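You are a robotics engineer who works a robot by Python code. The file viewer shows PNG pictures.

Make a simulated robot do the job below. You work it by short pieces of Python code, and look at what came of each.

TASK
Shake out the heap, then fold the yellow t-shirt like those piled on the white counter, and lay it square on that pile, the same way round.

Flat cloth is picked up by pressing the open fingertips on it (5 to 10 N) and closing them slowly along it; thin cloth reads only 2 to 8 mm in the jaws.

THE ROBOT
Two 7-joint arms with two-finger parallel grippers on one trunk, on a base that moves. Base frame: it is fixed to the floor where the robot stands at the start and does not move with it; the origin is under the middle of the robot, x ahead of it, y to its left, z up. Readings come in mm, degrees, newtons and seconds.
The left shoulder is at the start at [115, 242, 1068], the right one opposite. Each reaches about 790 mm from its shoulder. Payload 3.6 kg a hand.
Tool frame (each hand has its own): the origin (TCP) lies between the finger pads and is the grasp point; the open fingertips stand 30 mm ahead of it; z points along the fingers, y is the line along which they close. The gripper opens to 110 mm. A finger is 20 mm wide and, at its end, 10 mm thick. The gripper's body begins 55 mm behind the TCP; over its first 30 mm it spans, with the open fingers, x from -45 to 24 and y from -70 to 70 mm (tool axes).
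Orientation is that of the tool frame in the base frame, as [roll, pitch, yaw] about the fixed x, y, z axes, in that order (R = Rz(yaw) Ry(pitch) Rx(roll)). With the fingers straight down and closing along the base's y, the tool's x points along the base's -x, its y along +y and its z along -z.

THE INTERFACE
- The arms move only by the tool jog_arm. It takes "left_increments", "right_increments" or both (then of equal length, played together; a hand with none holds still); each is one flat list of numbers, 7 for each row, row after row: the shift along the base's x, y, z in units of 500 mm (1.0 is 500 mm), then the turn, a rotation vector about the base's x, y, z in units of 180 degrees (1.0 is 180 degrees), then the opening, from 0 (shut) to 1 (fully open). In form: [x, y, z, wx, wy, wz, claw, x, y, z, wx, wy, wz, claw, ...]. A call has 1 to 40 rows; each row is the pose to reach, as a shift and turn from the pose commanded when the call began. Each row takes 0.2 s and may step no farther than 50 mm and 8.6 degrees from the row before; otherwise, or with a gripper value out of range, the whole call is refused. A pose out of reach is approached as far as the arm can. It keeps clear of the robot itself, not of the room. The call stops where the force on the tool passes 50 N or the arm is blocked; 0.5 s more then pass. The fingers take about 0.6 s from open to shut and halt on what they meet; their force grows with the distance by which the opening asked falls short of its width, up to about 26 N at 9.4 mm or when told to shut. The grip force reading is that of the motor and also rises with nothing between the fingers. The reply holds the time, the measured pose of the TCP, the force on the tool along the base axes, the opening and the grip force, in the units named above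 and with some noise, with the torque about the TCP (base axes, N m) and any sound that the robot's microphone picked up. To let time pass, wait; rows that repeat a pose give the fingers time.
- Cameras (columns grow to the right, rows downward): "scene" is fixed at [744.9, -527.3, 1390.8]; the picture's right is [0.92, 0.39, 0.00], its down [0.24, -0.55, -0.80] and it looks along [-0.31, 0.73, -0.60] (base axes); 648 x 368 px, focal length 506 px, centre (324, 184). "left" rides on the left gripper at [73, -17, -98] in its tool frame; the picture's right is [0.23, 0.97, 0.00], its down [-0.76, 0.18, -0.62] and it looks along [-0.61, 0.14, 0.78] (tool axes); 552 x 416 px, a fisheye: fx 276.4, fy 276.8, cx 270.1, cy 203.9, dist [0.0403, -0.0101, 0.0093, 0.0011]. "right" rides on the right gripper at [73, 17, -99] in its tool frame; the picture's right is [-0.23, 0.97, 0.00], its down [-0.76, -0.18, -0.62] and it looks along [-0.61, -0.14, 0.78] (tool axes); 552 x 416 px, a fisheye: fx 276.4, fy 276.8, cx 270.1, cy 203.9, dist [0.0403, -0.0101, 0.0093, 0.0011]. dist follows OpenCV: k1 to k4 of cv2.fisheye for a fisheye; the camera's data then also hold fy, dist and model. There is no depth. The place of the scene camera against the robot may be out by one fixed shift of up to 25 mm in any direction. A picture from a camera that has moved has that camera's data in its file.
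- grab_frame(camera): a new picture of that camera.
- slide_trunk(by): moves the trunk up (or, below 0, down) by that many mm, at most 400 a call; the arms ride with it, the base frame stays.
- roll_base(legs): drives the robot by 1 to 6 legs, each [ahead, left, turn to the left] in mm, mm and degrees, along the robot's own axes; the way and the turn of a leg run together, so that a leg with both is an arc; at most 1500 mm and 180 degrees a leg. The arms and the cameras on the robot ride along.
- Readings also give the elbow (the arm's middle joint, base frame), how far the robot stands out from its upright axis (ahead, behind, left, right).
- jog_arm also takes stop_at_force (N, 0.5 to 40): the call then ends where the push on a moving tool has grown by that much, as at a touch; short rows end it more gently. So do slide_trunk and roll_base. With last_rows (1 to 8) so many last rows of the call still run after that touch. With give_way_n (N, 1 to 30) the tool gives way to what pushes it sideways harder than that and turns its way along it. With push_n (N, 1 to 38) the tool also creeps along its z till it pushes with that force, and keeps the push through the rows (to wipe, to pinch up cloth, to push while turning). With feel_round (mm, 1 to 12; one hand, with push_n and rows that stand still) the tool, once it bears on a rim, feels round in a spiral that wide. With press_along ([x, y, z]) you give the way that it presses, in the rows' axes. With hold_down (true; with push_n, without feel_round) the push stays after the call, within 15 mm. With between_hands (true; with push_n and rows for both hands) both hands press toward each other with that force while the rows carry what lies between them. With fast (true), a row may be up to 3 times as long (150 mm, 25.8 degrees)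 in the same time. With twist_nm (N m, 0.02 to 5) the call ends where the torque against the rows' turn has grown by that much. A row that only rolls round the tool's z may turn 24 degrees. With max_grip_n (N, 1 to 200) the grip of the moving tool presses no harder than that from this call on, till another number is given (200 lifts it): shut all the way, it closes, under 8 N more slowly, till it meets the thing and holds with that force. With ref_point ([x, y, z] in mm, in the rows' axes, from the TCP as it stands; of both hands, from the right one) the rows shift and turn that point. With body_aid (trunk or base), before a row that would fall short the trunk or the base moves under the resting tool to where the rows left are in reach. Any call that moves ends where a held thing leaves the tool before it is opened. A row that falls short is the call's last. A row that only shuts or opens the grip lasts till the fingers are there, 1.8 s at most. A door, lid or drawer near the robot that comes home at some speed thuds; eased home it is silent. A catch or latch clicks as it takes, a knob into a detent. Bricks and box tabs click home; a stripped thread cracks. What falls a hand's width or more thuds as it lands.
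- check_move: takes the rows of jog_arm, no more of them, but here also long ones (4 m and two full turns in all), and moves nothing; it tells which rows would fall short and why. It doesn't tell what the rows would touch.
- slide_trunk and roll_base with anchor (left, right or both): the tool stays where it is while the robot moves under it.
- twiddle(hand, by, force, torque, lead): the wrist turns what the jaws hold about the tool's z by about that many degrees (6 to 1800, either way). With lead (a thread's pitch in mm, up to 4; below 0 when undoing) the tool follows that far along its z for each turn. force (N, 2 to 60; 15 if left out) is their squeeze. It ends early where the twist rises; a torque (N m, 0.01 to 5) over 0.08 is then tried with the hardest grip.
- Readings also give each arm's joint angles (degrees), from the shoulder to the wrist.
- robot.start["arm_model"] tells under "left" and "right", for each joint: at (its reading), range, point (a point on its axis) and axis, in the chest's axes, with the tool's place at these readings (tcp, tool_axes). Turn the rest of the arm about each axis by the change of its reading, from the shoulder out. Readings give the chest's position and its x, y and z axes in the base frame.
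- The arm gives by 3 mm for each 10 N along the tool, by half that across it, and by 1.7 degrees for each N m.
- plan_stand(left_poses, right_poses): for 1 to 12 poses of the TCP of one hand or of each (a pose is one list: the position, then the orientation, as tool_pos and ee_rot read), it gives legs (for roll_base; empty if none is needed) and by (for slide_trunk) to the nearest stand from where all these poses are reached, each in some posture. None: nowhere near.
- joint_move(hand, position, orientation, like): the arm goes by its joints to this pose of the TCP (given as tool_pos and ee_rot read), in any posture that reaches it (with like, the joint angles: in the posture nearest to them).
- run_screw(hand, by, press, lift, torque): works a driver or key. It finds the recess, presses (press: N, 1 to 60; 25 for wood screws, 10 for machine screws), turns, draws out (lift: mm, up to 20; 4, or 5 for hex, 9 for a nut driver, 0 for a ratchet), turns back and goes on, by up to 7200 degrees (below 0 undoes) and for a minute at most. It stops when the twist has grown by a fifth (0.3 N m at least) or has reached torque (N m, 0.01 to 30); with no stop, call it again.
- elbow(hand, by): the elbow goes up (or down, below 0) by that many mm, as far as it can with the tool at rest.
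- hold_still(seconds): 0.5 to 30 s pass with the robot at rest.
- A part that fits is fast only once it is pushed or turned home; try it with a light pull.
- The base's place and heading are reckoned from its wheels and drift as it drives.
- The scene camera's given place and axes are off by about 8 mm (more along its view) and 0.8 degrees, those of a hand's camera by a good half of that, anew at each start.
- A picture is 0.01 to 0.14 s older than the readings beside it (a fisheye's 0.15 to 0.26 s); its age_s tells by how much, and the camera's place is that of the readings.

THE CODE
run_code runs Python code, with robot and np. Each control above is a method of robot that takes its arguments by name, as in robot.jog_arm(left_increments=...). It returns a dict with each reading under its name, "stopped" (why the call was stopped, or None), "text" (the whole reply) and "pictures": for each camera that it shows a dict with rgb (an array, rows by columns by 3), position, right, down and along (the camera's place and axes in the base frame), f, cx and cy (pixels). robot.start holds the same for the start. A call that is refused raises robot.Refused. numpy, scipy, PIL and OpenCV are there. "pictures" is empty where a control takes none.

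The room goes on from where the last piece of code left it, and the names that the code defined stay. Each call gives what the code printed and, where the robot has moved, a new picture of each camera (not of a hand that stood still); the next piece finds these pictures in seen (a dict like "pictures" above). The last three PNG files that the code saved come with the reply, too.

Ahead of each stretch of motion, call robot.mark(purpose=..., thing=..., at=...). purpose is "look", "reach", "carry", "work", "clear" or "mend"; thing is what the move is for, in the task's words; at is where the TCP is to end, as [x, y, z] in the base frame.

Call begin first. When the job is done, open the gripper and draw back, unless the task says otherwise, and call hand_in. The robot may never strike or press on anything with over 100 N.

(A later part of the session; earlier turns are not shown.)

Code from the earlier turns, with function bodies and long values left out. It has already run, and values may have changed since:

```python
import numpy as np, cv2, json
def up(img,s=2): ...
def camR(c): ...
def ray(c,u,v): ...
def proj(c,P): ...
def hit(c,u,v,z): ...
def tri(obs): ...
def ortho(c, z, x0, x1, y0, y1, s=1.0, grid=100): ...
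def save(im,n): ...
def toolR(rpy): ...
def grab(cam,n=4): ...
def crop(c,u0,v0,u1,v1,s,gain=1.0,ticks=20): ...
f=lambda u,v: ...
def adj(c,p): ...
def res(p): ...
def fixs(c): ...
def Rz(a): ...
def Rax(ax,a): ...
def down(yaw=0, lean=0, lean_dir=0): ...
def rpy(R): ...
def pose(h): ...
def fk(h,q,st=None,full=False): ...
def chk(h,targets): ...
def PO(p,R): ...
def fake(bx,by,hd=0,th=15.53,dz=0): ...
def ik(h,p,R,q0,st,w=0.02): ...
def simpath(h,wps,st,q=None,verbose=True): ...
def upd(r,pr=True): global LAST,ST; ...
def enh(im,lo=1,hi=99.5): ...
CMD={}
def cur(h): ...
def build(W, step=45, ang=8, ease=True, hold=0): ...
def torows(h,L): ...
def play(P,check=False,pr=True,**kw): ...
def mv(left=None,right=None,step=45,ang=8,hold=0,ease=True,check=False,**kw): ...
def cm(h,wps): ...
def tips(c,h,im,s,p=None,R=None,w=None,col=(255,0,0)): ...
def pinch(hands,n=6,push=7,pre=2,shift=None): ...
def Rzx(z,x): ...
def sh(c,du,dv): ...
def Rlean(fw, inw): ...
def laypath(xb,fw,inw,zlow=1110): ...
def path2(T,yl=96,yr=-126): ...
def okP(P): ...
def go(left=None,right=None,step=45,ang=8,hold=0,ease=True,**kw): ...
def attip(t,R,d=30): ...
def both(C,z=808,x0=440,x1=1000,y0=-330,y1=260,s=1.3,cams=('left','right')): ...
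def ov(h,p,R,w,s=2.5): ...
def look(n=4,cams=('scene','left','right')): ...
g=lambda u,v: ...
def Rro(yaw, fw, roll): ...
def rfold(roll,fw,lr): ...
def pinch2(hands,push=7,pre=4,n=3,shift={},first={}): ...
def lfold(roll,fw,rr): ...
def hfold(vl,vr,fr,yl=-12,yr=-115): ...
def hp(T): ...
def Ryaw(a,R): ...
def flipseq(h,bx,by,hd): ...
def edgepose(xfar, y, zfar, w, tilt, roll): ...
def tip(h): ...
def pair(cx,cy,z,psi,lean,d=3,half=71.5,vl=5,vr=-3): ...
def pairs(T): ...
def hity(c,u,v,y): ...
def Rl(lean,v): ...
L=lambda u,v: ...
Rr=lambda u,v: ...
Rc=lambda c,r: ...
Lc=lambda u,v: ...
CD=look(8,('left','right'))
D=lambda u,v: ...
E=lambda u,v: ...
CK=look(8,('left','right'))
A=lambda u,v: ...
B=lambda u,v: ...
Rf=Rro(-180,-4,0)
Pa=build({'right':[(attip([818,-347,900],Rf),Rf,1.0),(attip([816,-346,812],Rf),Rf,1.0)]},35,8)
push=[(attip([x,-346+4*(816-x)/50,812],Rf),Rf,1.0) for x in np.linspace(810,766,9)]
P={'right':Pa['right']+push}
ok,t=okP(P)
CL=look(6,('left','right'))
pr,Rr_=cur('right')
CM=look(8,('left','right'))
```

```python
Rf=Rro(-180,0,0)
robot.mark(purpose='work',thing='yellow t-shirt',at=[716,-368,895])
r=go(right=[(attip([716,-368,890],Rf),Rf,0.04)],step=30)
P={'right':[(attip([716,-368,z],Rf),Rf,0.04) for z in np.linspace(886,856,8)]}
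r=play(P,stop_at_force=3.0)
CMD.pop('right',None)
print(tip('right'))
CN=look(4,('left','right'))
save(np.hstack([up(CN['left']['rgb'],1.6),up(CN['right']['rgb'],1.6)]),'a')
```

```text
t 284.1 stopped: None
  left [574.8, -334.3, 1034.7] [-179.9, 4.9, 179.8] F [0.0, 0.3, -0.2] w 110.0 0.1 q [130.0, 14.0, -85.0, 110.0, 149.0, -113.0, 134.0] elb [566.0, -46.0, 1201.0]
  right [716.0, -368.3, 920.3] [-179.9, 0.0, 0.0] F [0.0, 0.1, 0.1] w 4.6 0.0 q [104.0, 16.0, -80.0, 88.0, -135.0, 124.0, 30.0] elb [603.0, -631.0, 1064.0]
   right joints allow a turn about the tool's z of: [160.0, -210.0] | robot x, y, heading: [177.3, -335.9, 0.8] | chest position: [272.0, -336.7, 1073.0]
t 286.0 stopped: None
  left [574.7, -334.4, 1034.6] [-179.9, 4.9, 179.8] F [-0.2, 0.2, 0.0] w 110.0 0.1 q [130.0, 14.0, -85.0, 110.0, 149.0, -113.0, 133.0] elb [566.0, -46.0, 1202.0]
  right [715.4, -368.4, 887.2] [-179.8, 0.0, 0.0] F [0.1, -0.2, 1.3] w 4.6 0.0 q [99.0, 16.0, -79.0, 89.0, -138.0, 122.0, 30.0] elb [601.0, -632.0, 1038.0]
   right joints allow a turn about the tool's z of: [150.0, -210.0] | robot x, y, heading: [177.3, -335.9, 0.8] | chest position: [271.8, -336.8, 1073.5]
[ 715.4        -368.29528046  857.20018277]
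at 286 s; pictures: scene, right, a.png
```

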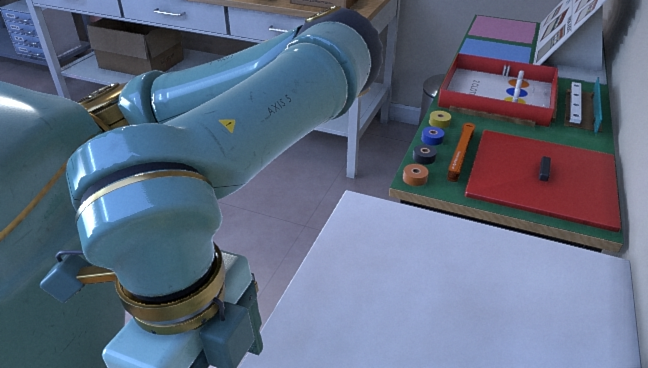

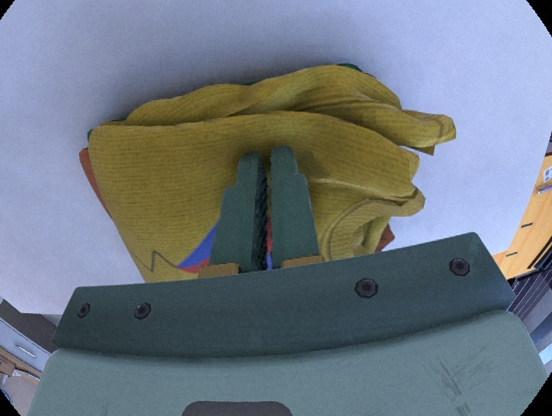

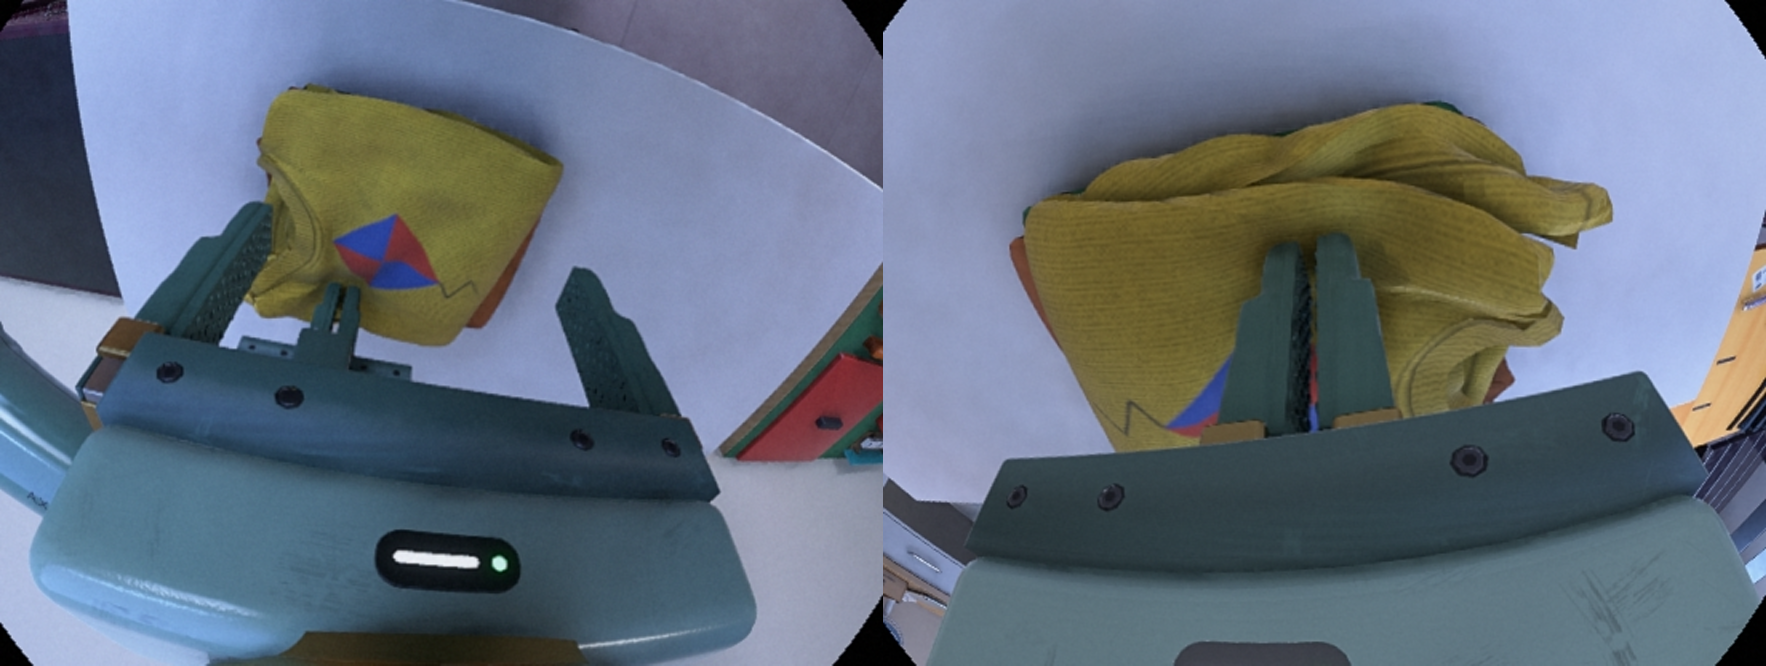

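```python
robot.mark(purpose='work',thing='yellow t-shirt',at=[718,-368,891])
P={'right':[(attip([716+2*s,-368,858+3*s],Rf),Rf,0.04+0.96*s) for s in np.linspace(0.125,1,8)]}
r=play(P)
robot.mark(purpose='clear',thing='yellow t-shirt',at=[765,-360,1010])
r=go(right=[(attip([719,-368,900],Rf),Rf,1.0),([765,-360,1010],Rf,1.0)],step=35)
CO=look(8,('left','right'))
save(np.hstack([up(CO['left']['rgb'],1.6),up(CO['right']['rgb'],1.6)]),'a')
save(both(CO,860,500,820,-500,-180,2.4),'b')
```

```text
t 287.7 stopped: None
  left [574.7, -334.4, 1034.6] [-179.9, 4.9, 179.7] F [-0.2, 0.1, 0.1] w 110.0 0.0 q [130.0, 14.0, -85.0, 110.0, 149.0, -113.0, 133.0] elb [566.0, -46.0, 1202.0]
  right [718.1, -367.9, 890.3] [179.7, 0.0, 0.1] F [0.0, 0.0, 1.2] w 109.3 0.0 q [100.0, 16.0, -80.0, 88.0, -138.0, 122.0, 30.0] elb [602.0, -630.0, 1042.0]
   right joints allow a turn about the tool's z of: [150.0, -210.0] | robot x, y, heading: [177.3, -335.9, 0.8] | chest position: [271.8, -336.7, 1073.5]
t 289.3 stopped: None
  left [574.8, -334.4, 1034.5] [-179.9, 4.9, 179.7] F [-0.1, 0.2, 0.0] w 110.0 0.0 q [130.0, 14.0, -85.0, 110.0, 149.0, -113.0, 134.0] elb [566.0, -46.0, 1202.0]
  right [765.0, -359.2, 1009.0] [179.5, 0.1, 0.1] F [0.0, 0.1, -0.1] w 109.6 0.1 q [117.0, 8.0, -82.0, 66.0, -130.0, 130.0, 13.0] elb [600.0, -587.0, 1133.0]
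   right joints allow a turn about the tool's z of: [170.0, -190.0] | robot x, y, heading: [177.3, -335.9, 0.8] | chest position: [271.9, -336.7, 1073.4]
at 289 s; pictures: scene, right, a.png, b.png
```

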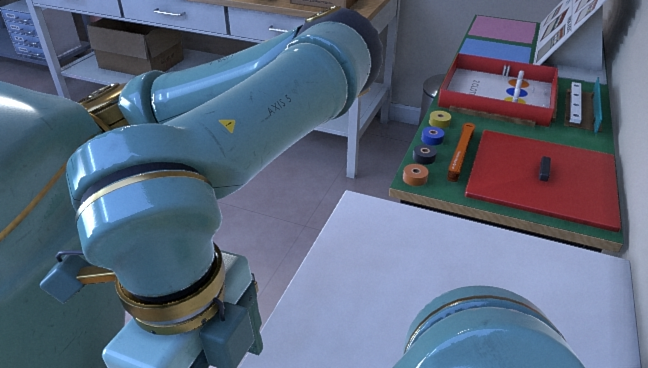

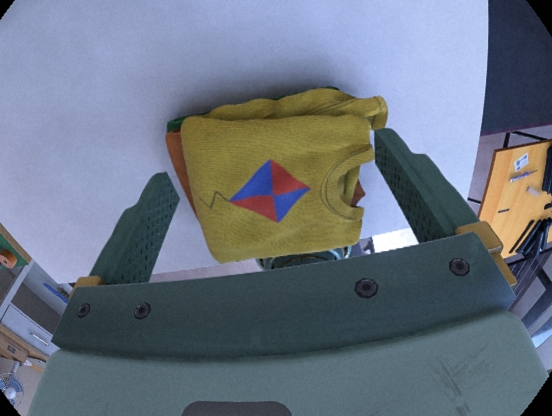

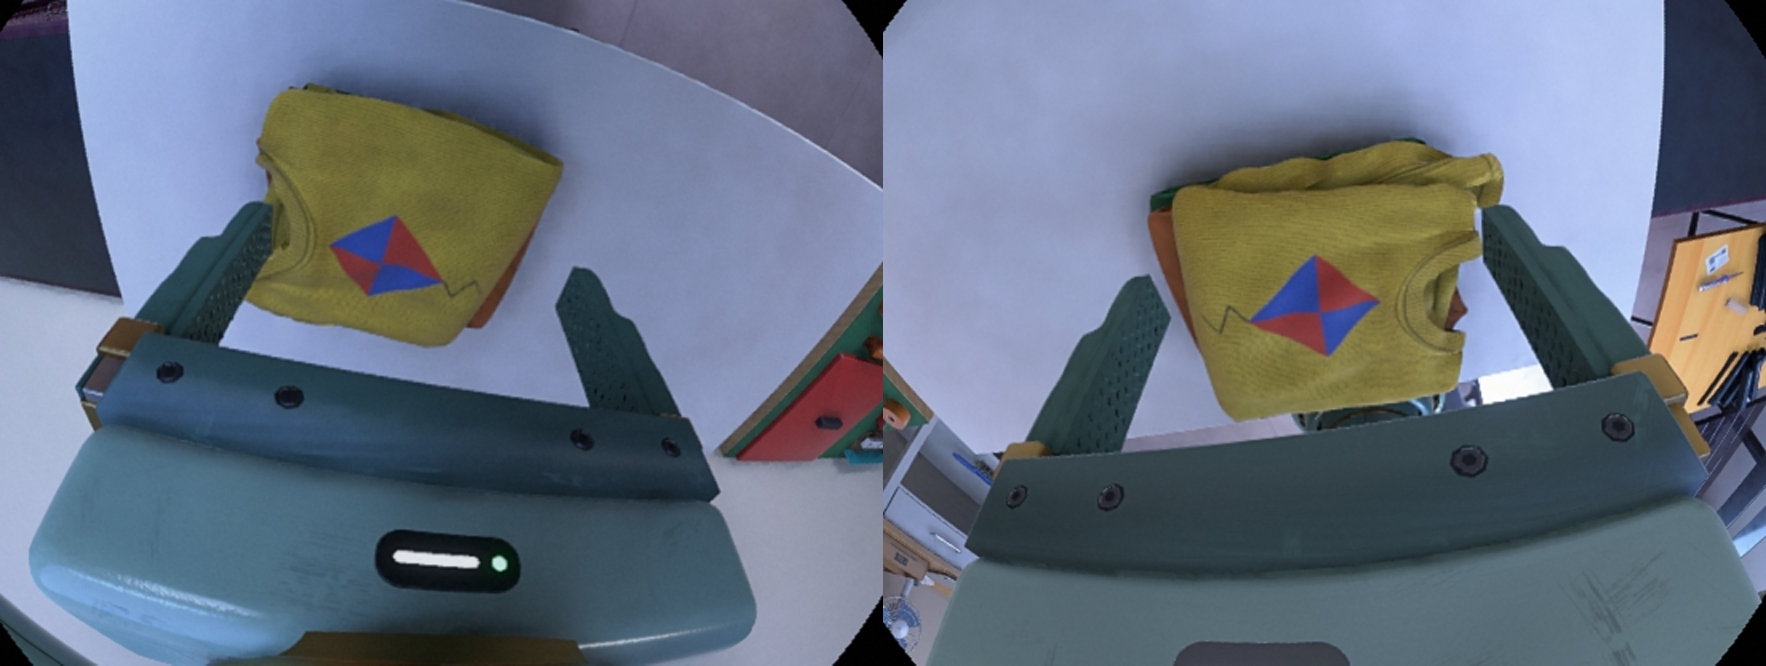

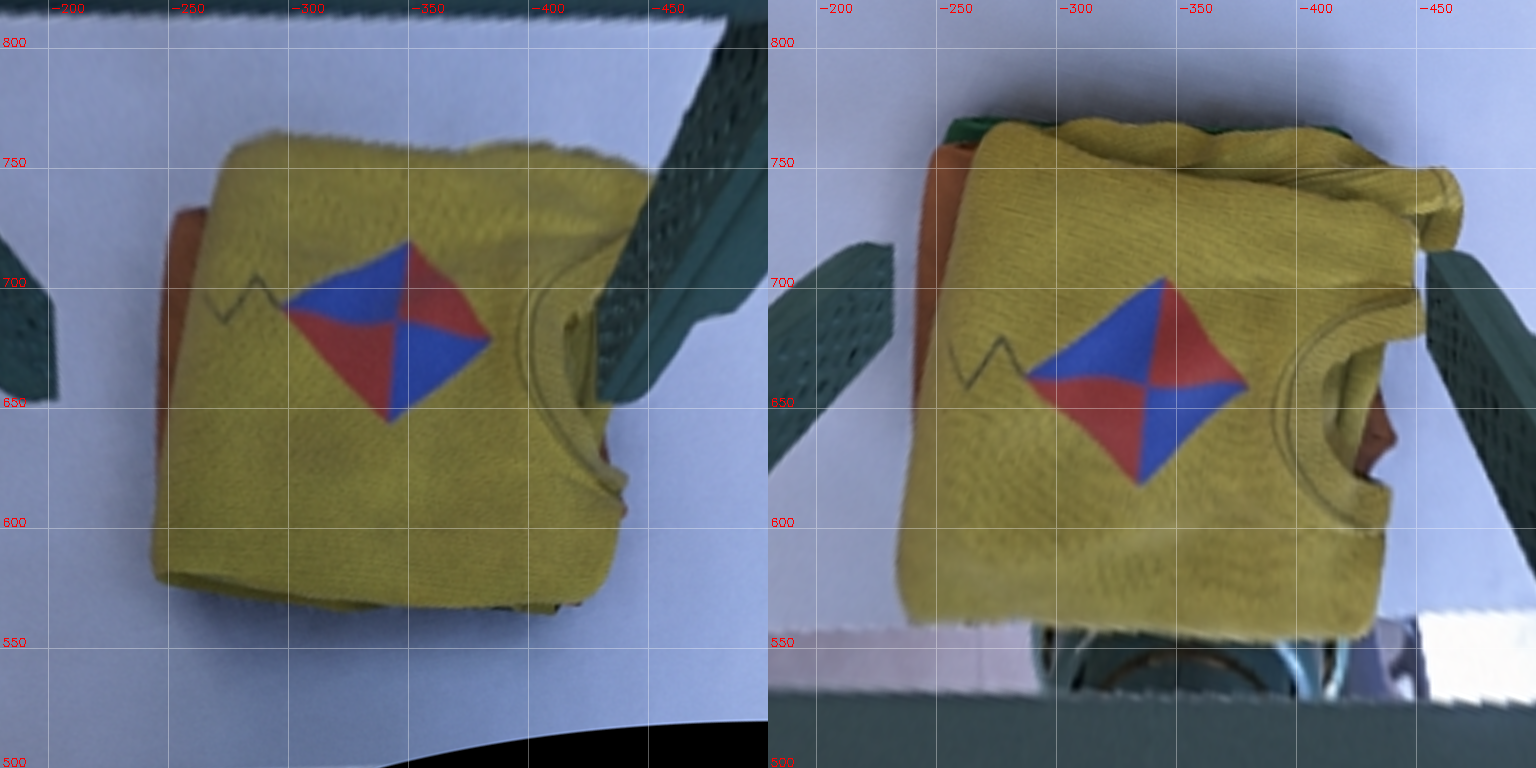

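```python
robot.mark(purpose='clear',thing='yellow t-shirt',at=[690,-530,1060])
r=go(left=[([545,-210,1065],Rro(0,5,0),1.0)],right=[([690,-530,1060],Rro(-180,0,0),1.0)],step=40)
CP=look(8)
save(np.hstack([up(CP['left']['rgb'],1.6),up(CP['right']['rgb'],1.6)]),'a')
save(both(CP,855,500,820,-500,-180,2.4),'b')
```

```text
t 291.0 stopped: None
  left [545.0, -209.5, 1064.5] [-180.0, 5.0, -179.9] F [0.2, 0.0, -0.3] w 110.0 0.0 q [136.0, 38.0, -82.0, 126.0, 160.0, -119.0, 131.0] elb [511.0, 75.0, 1206.0]
  right [690.7, -529.8, 1059.2] [179.8, 0.1, 0.1] F [0.3, 0.1, -0.3] w 109.6 0.0 q [123.0, 40.0, -80.0, 98.0, -127.0, 139.0, 8.0] elb [539.0, -755.0, 1151.0]
   left joints allow a turn about the tool's z of: [310.0, -70.0] | right joints allow a turn about the tool's z of: [180.0, -190.0] | robot x, y, heading: [177.3, -335.9, 0.8] | chest position: [271.3, -336.8, 1074.3]
at 291 s; pictures: scene, right, left, a.png, b.png
```

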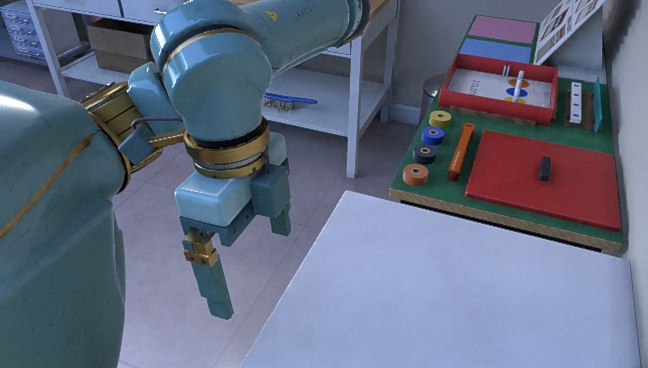

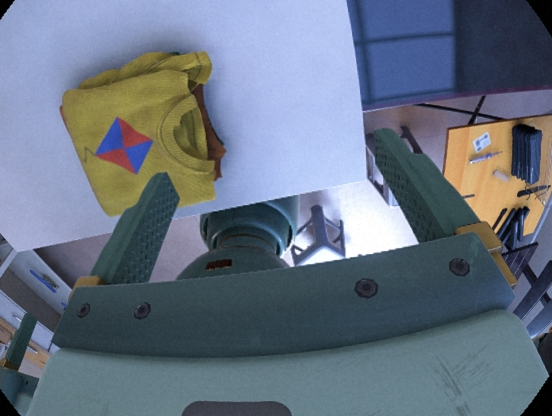

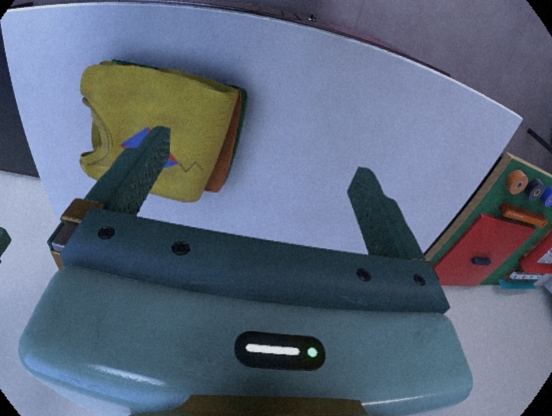

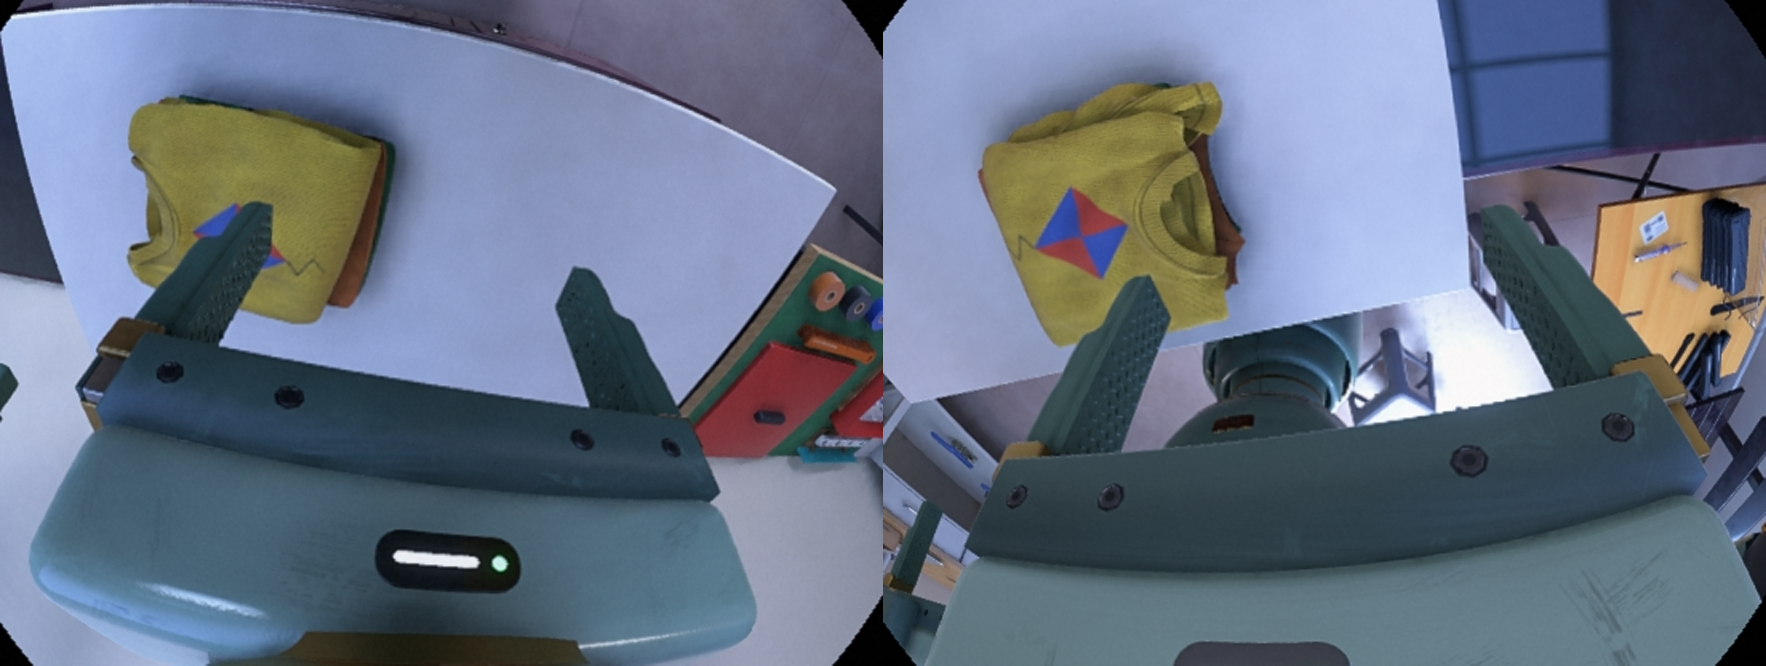

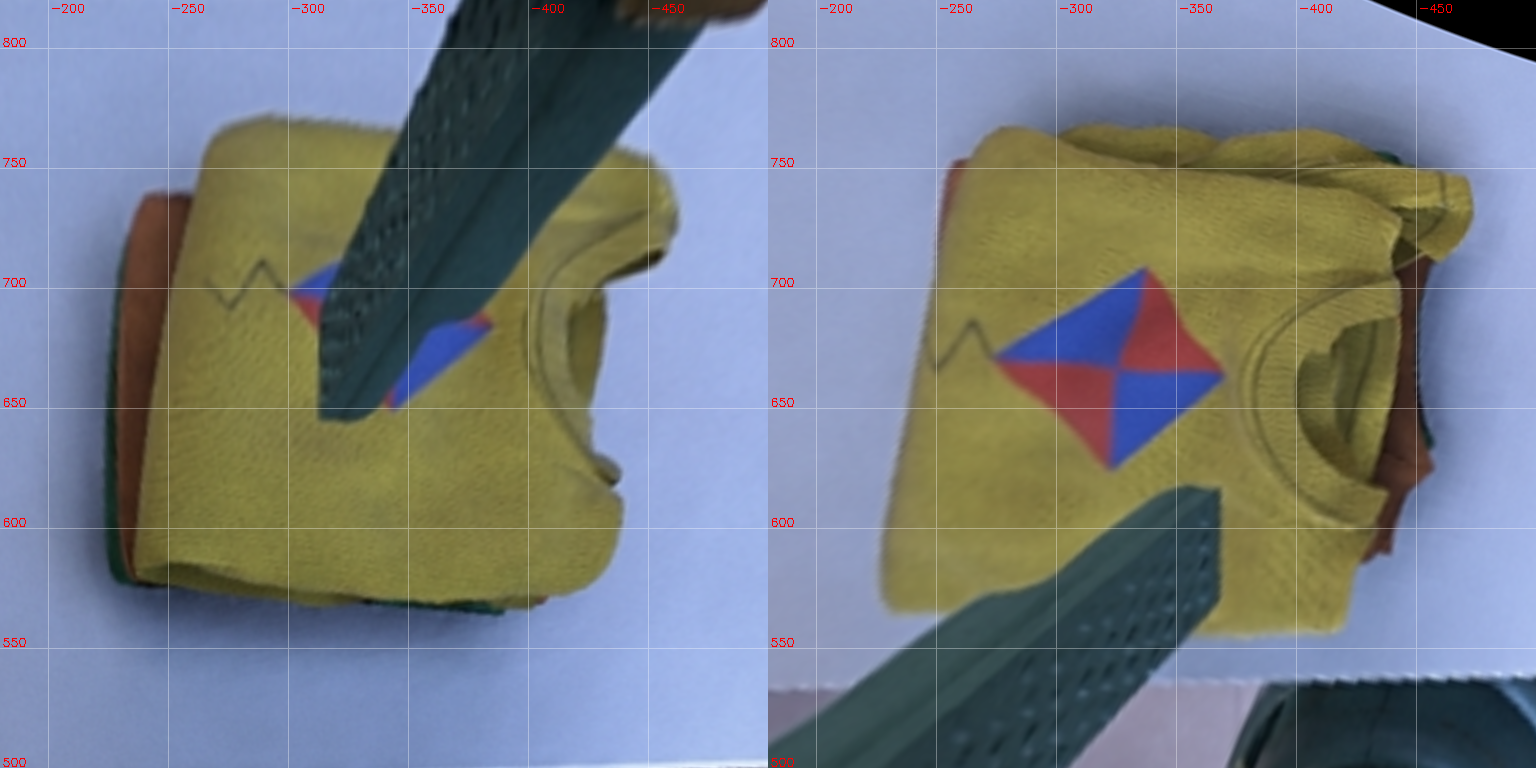

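Request:
hand_in()

```text
Handed in.
```

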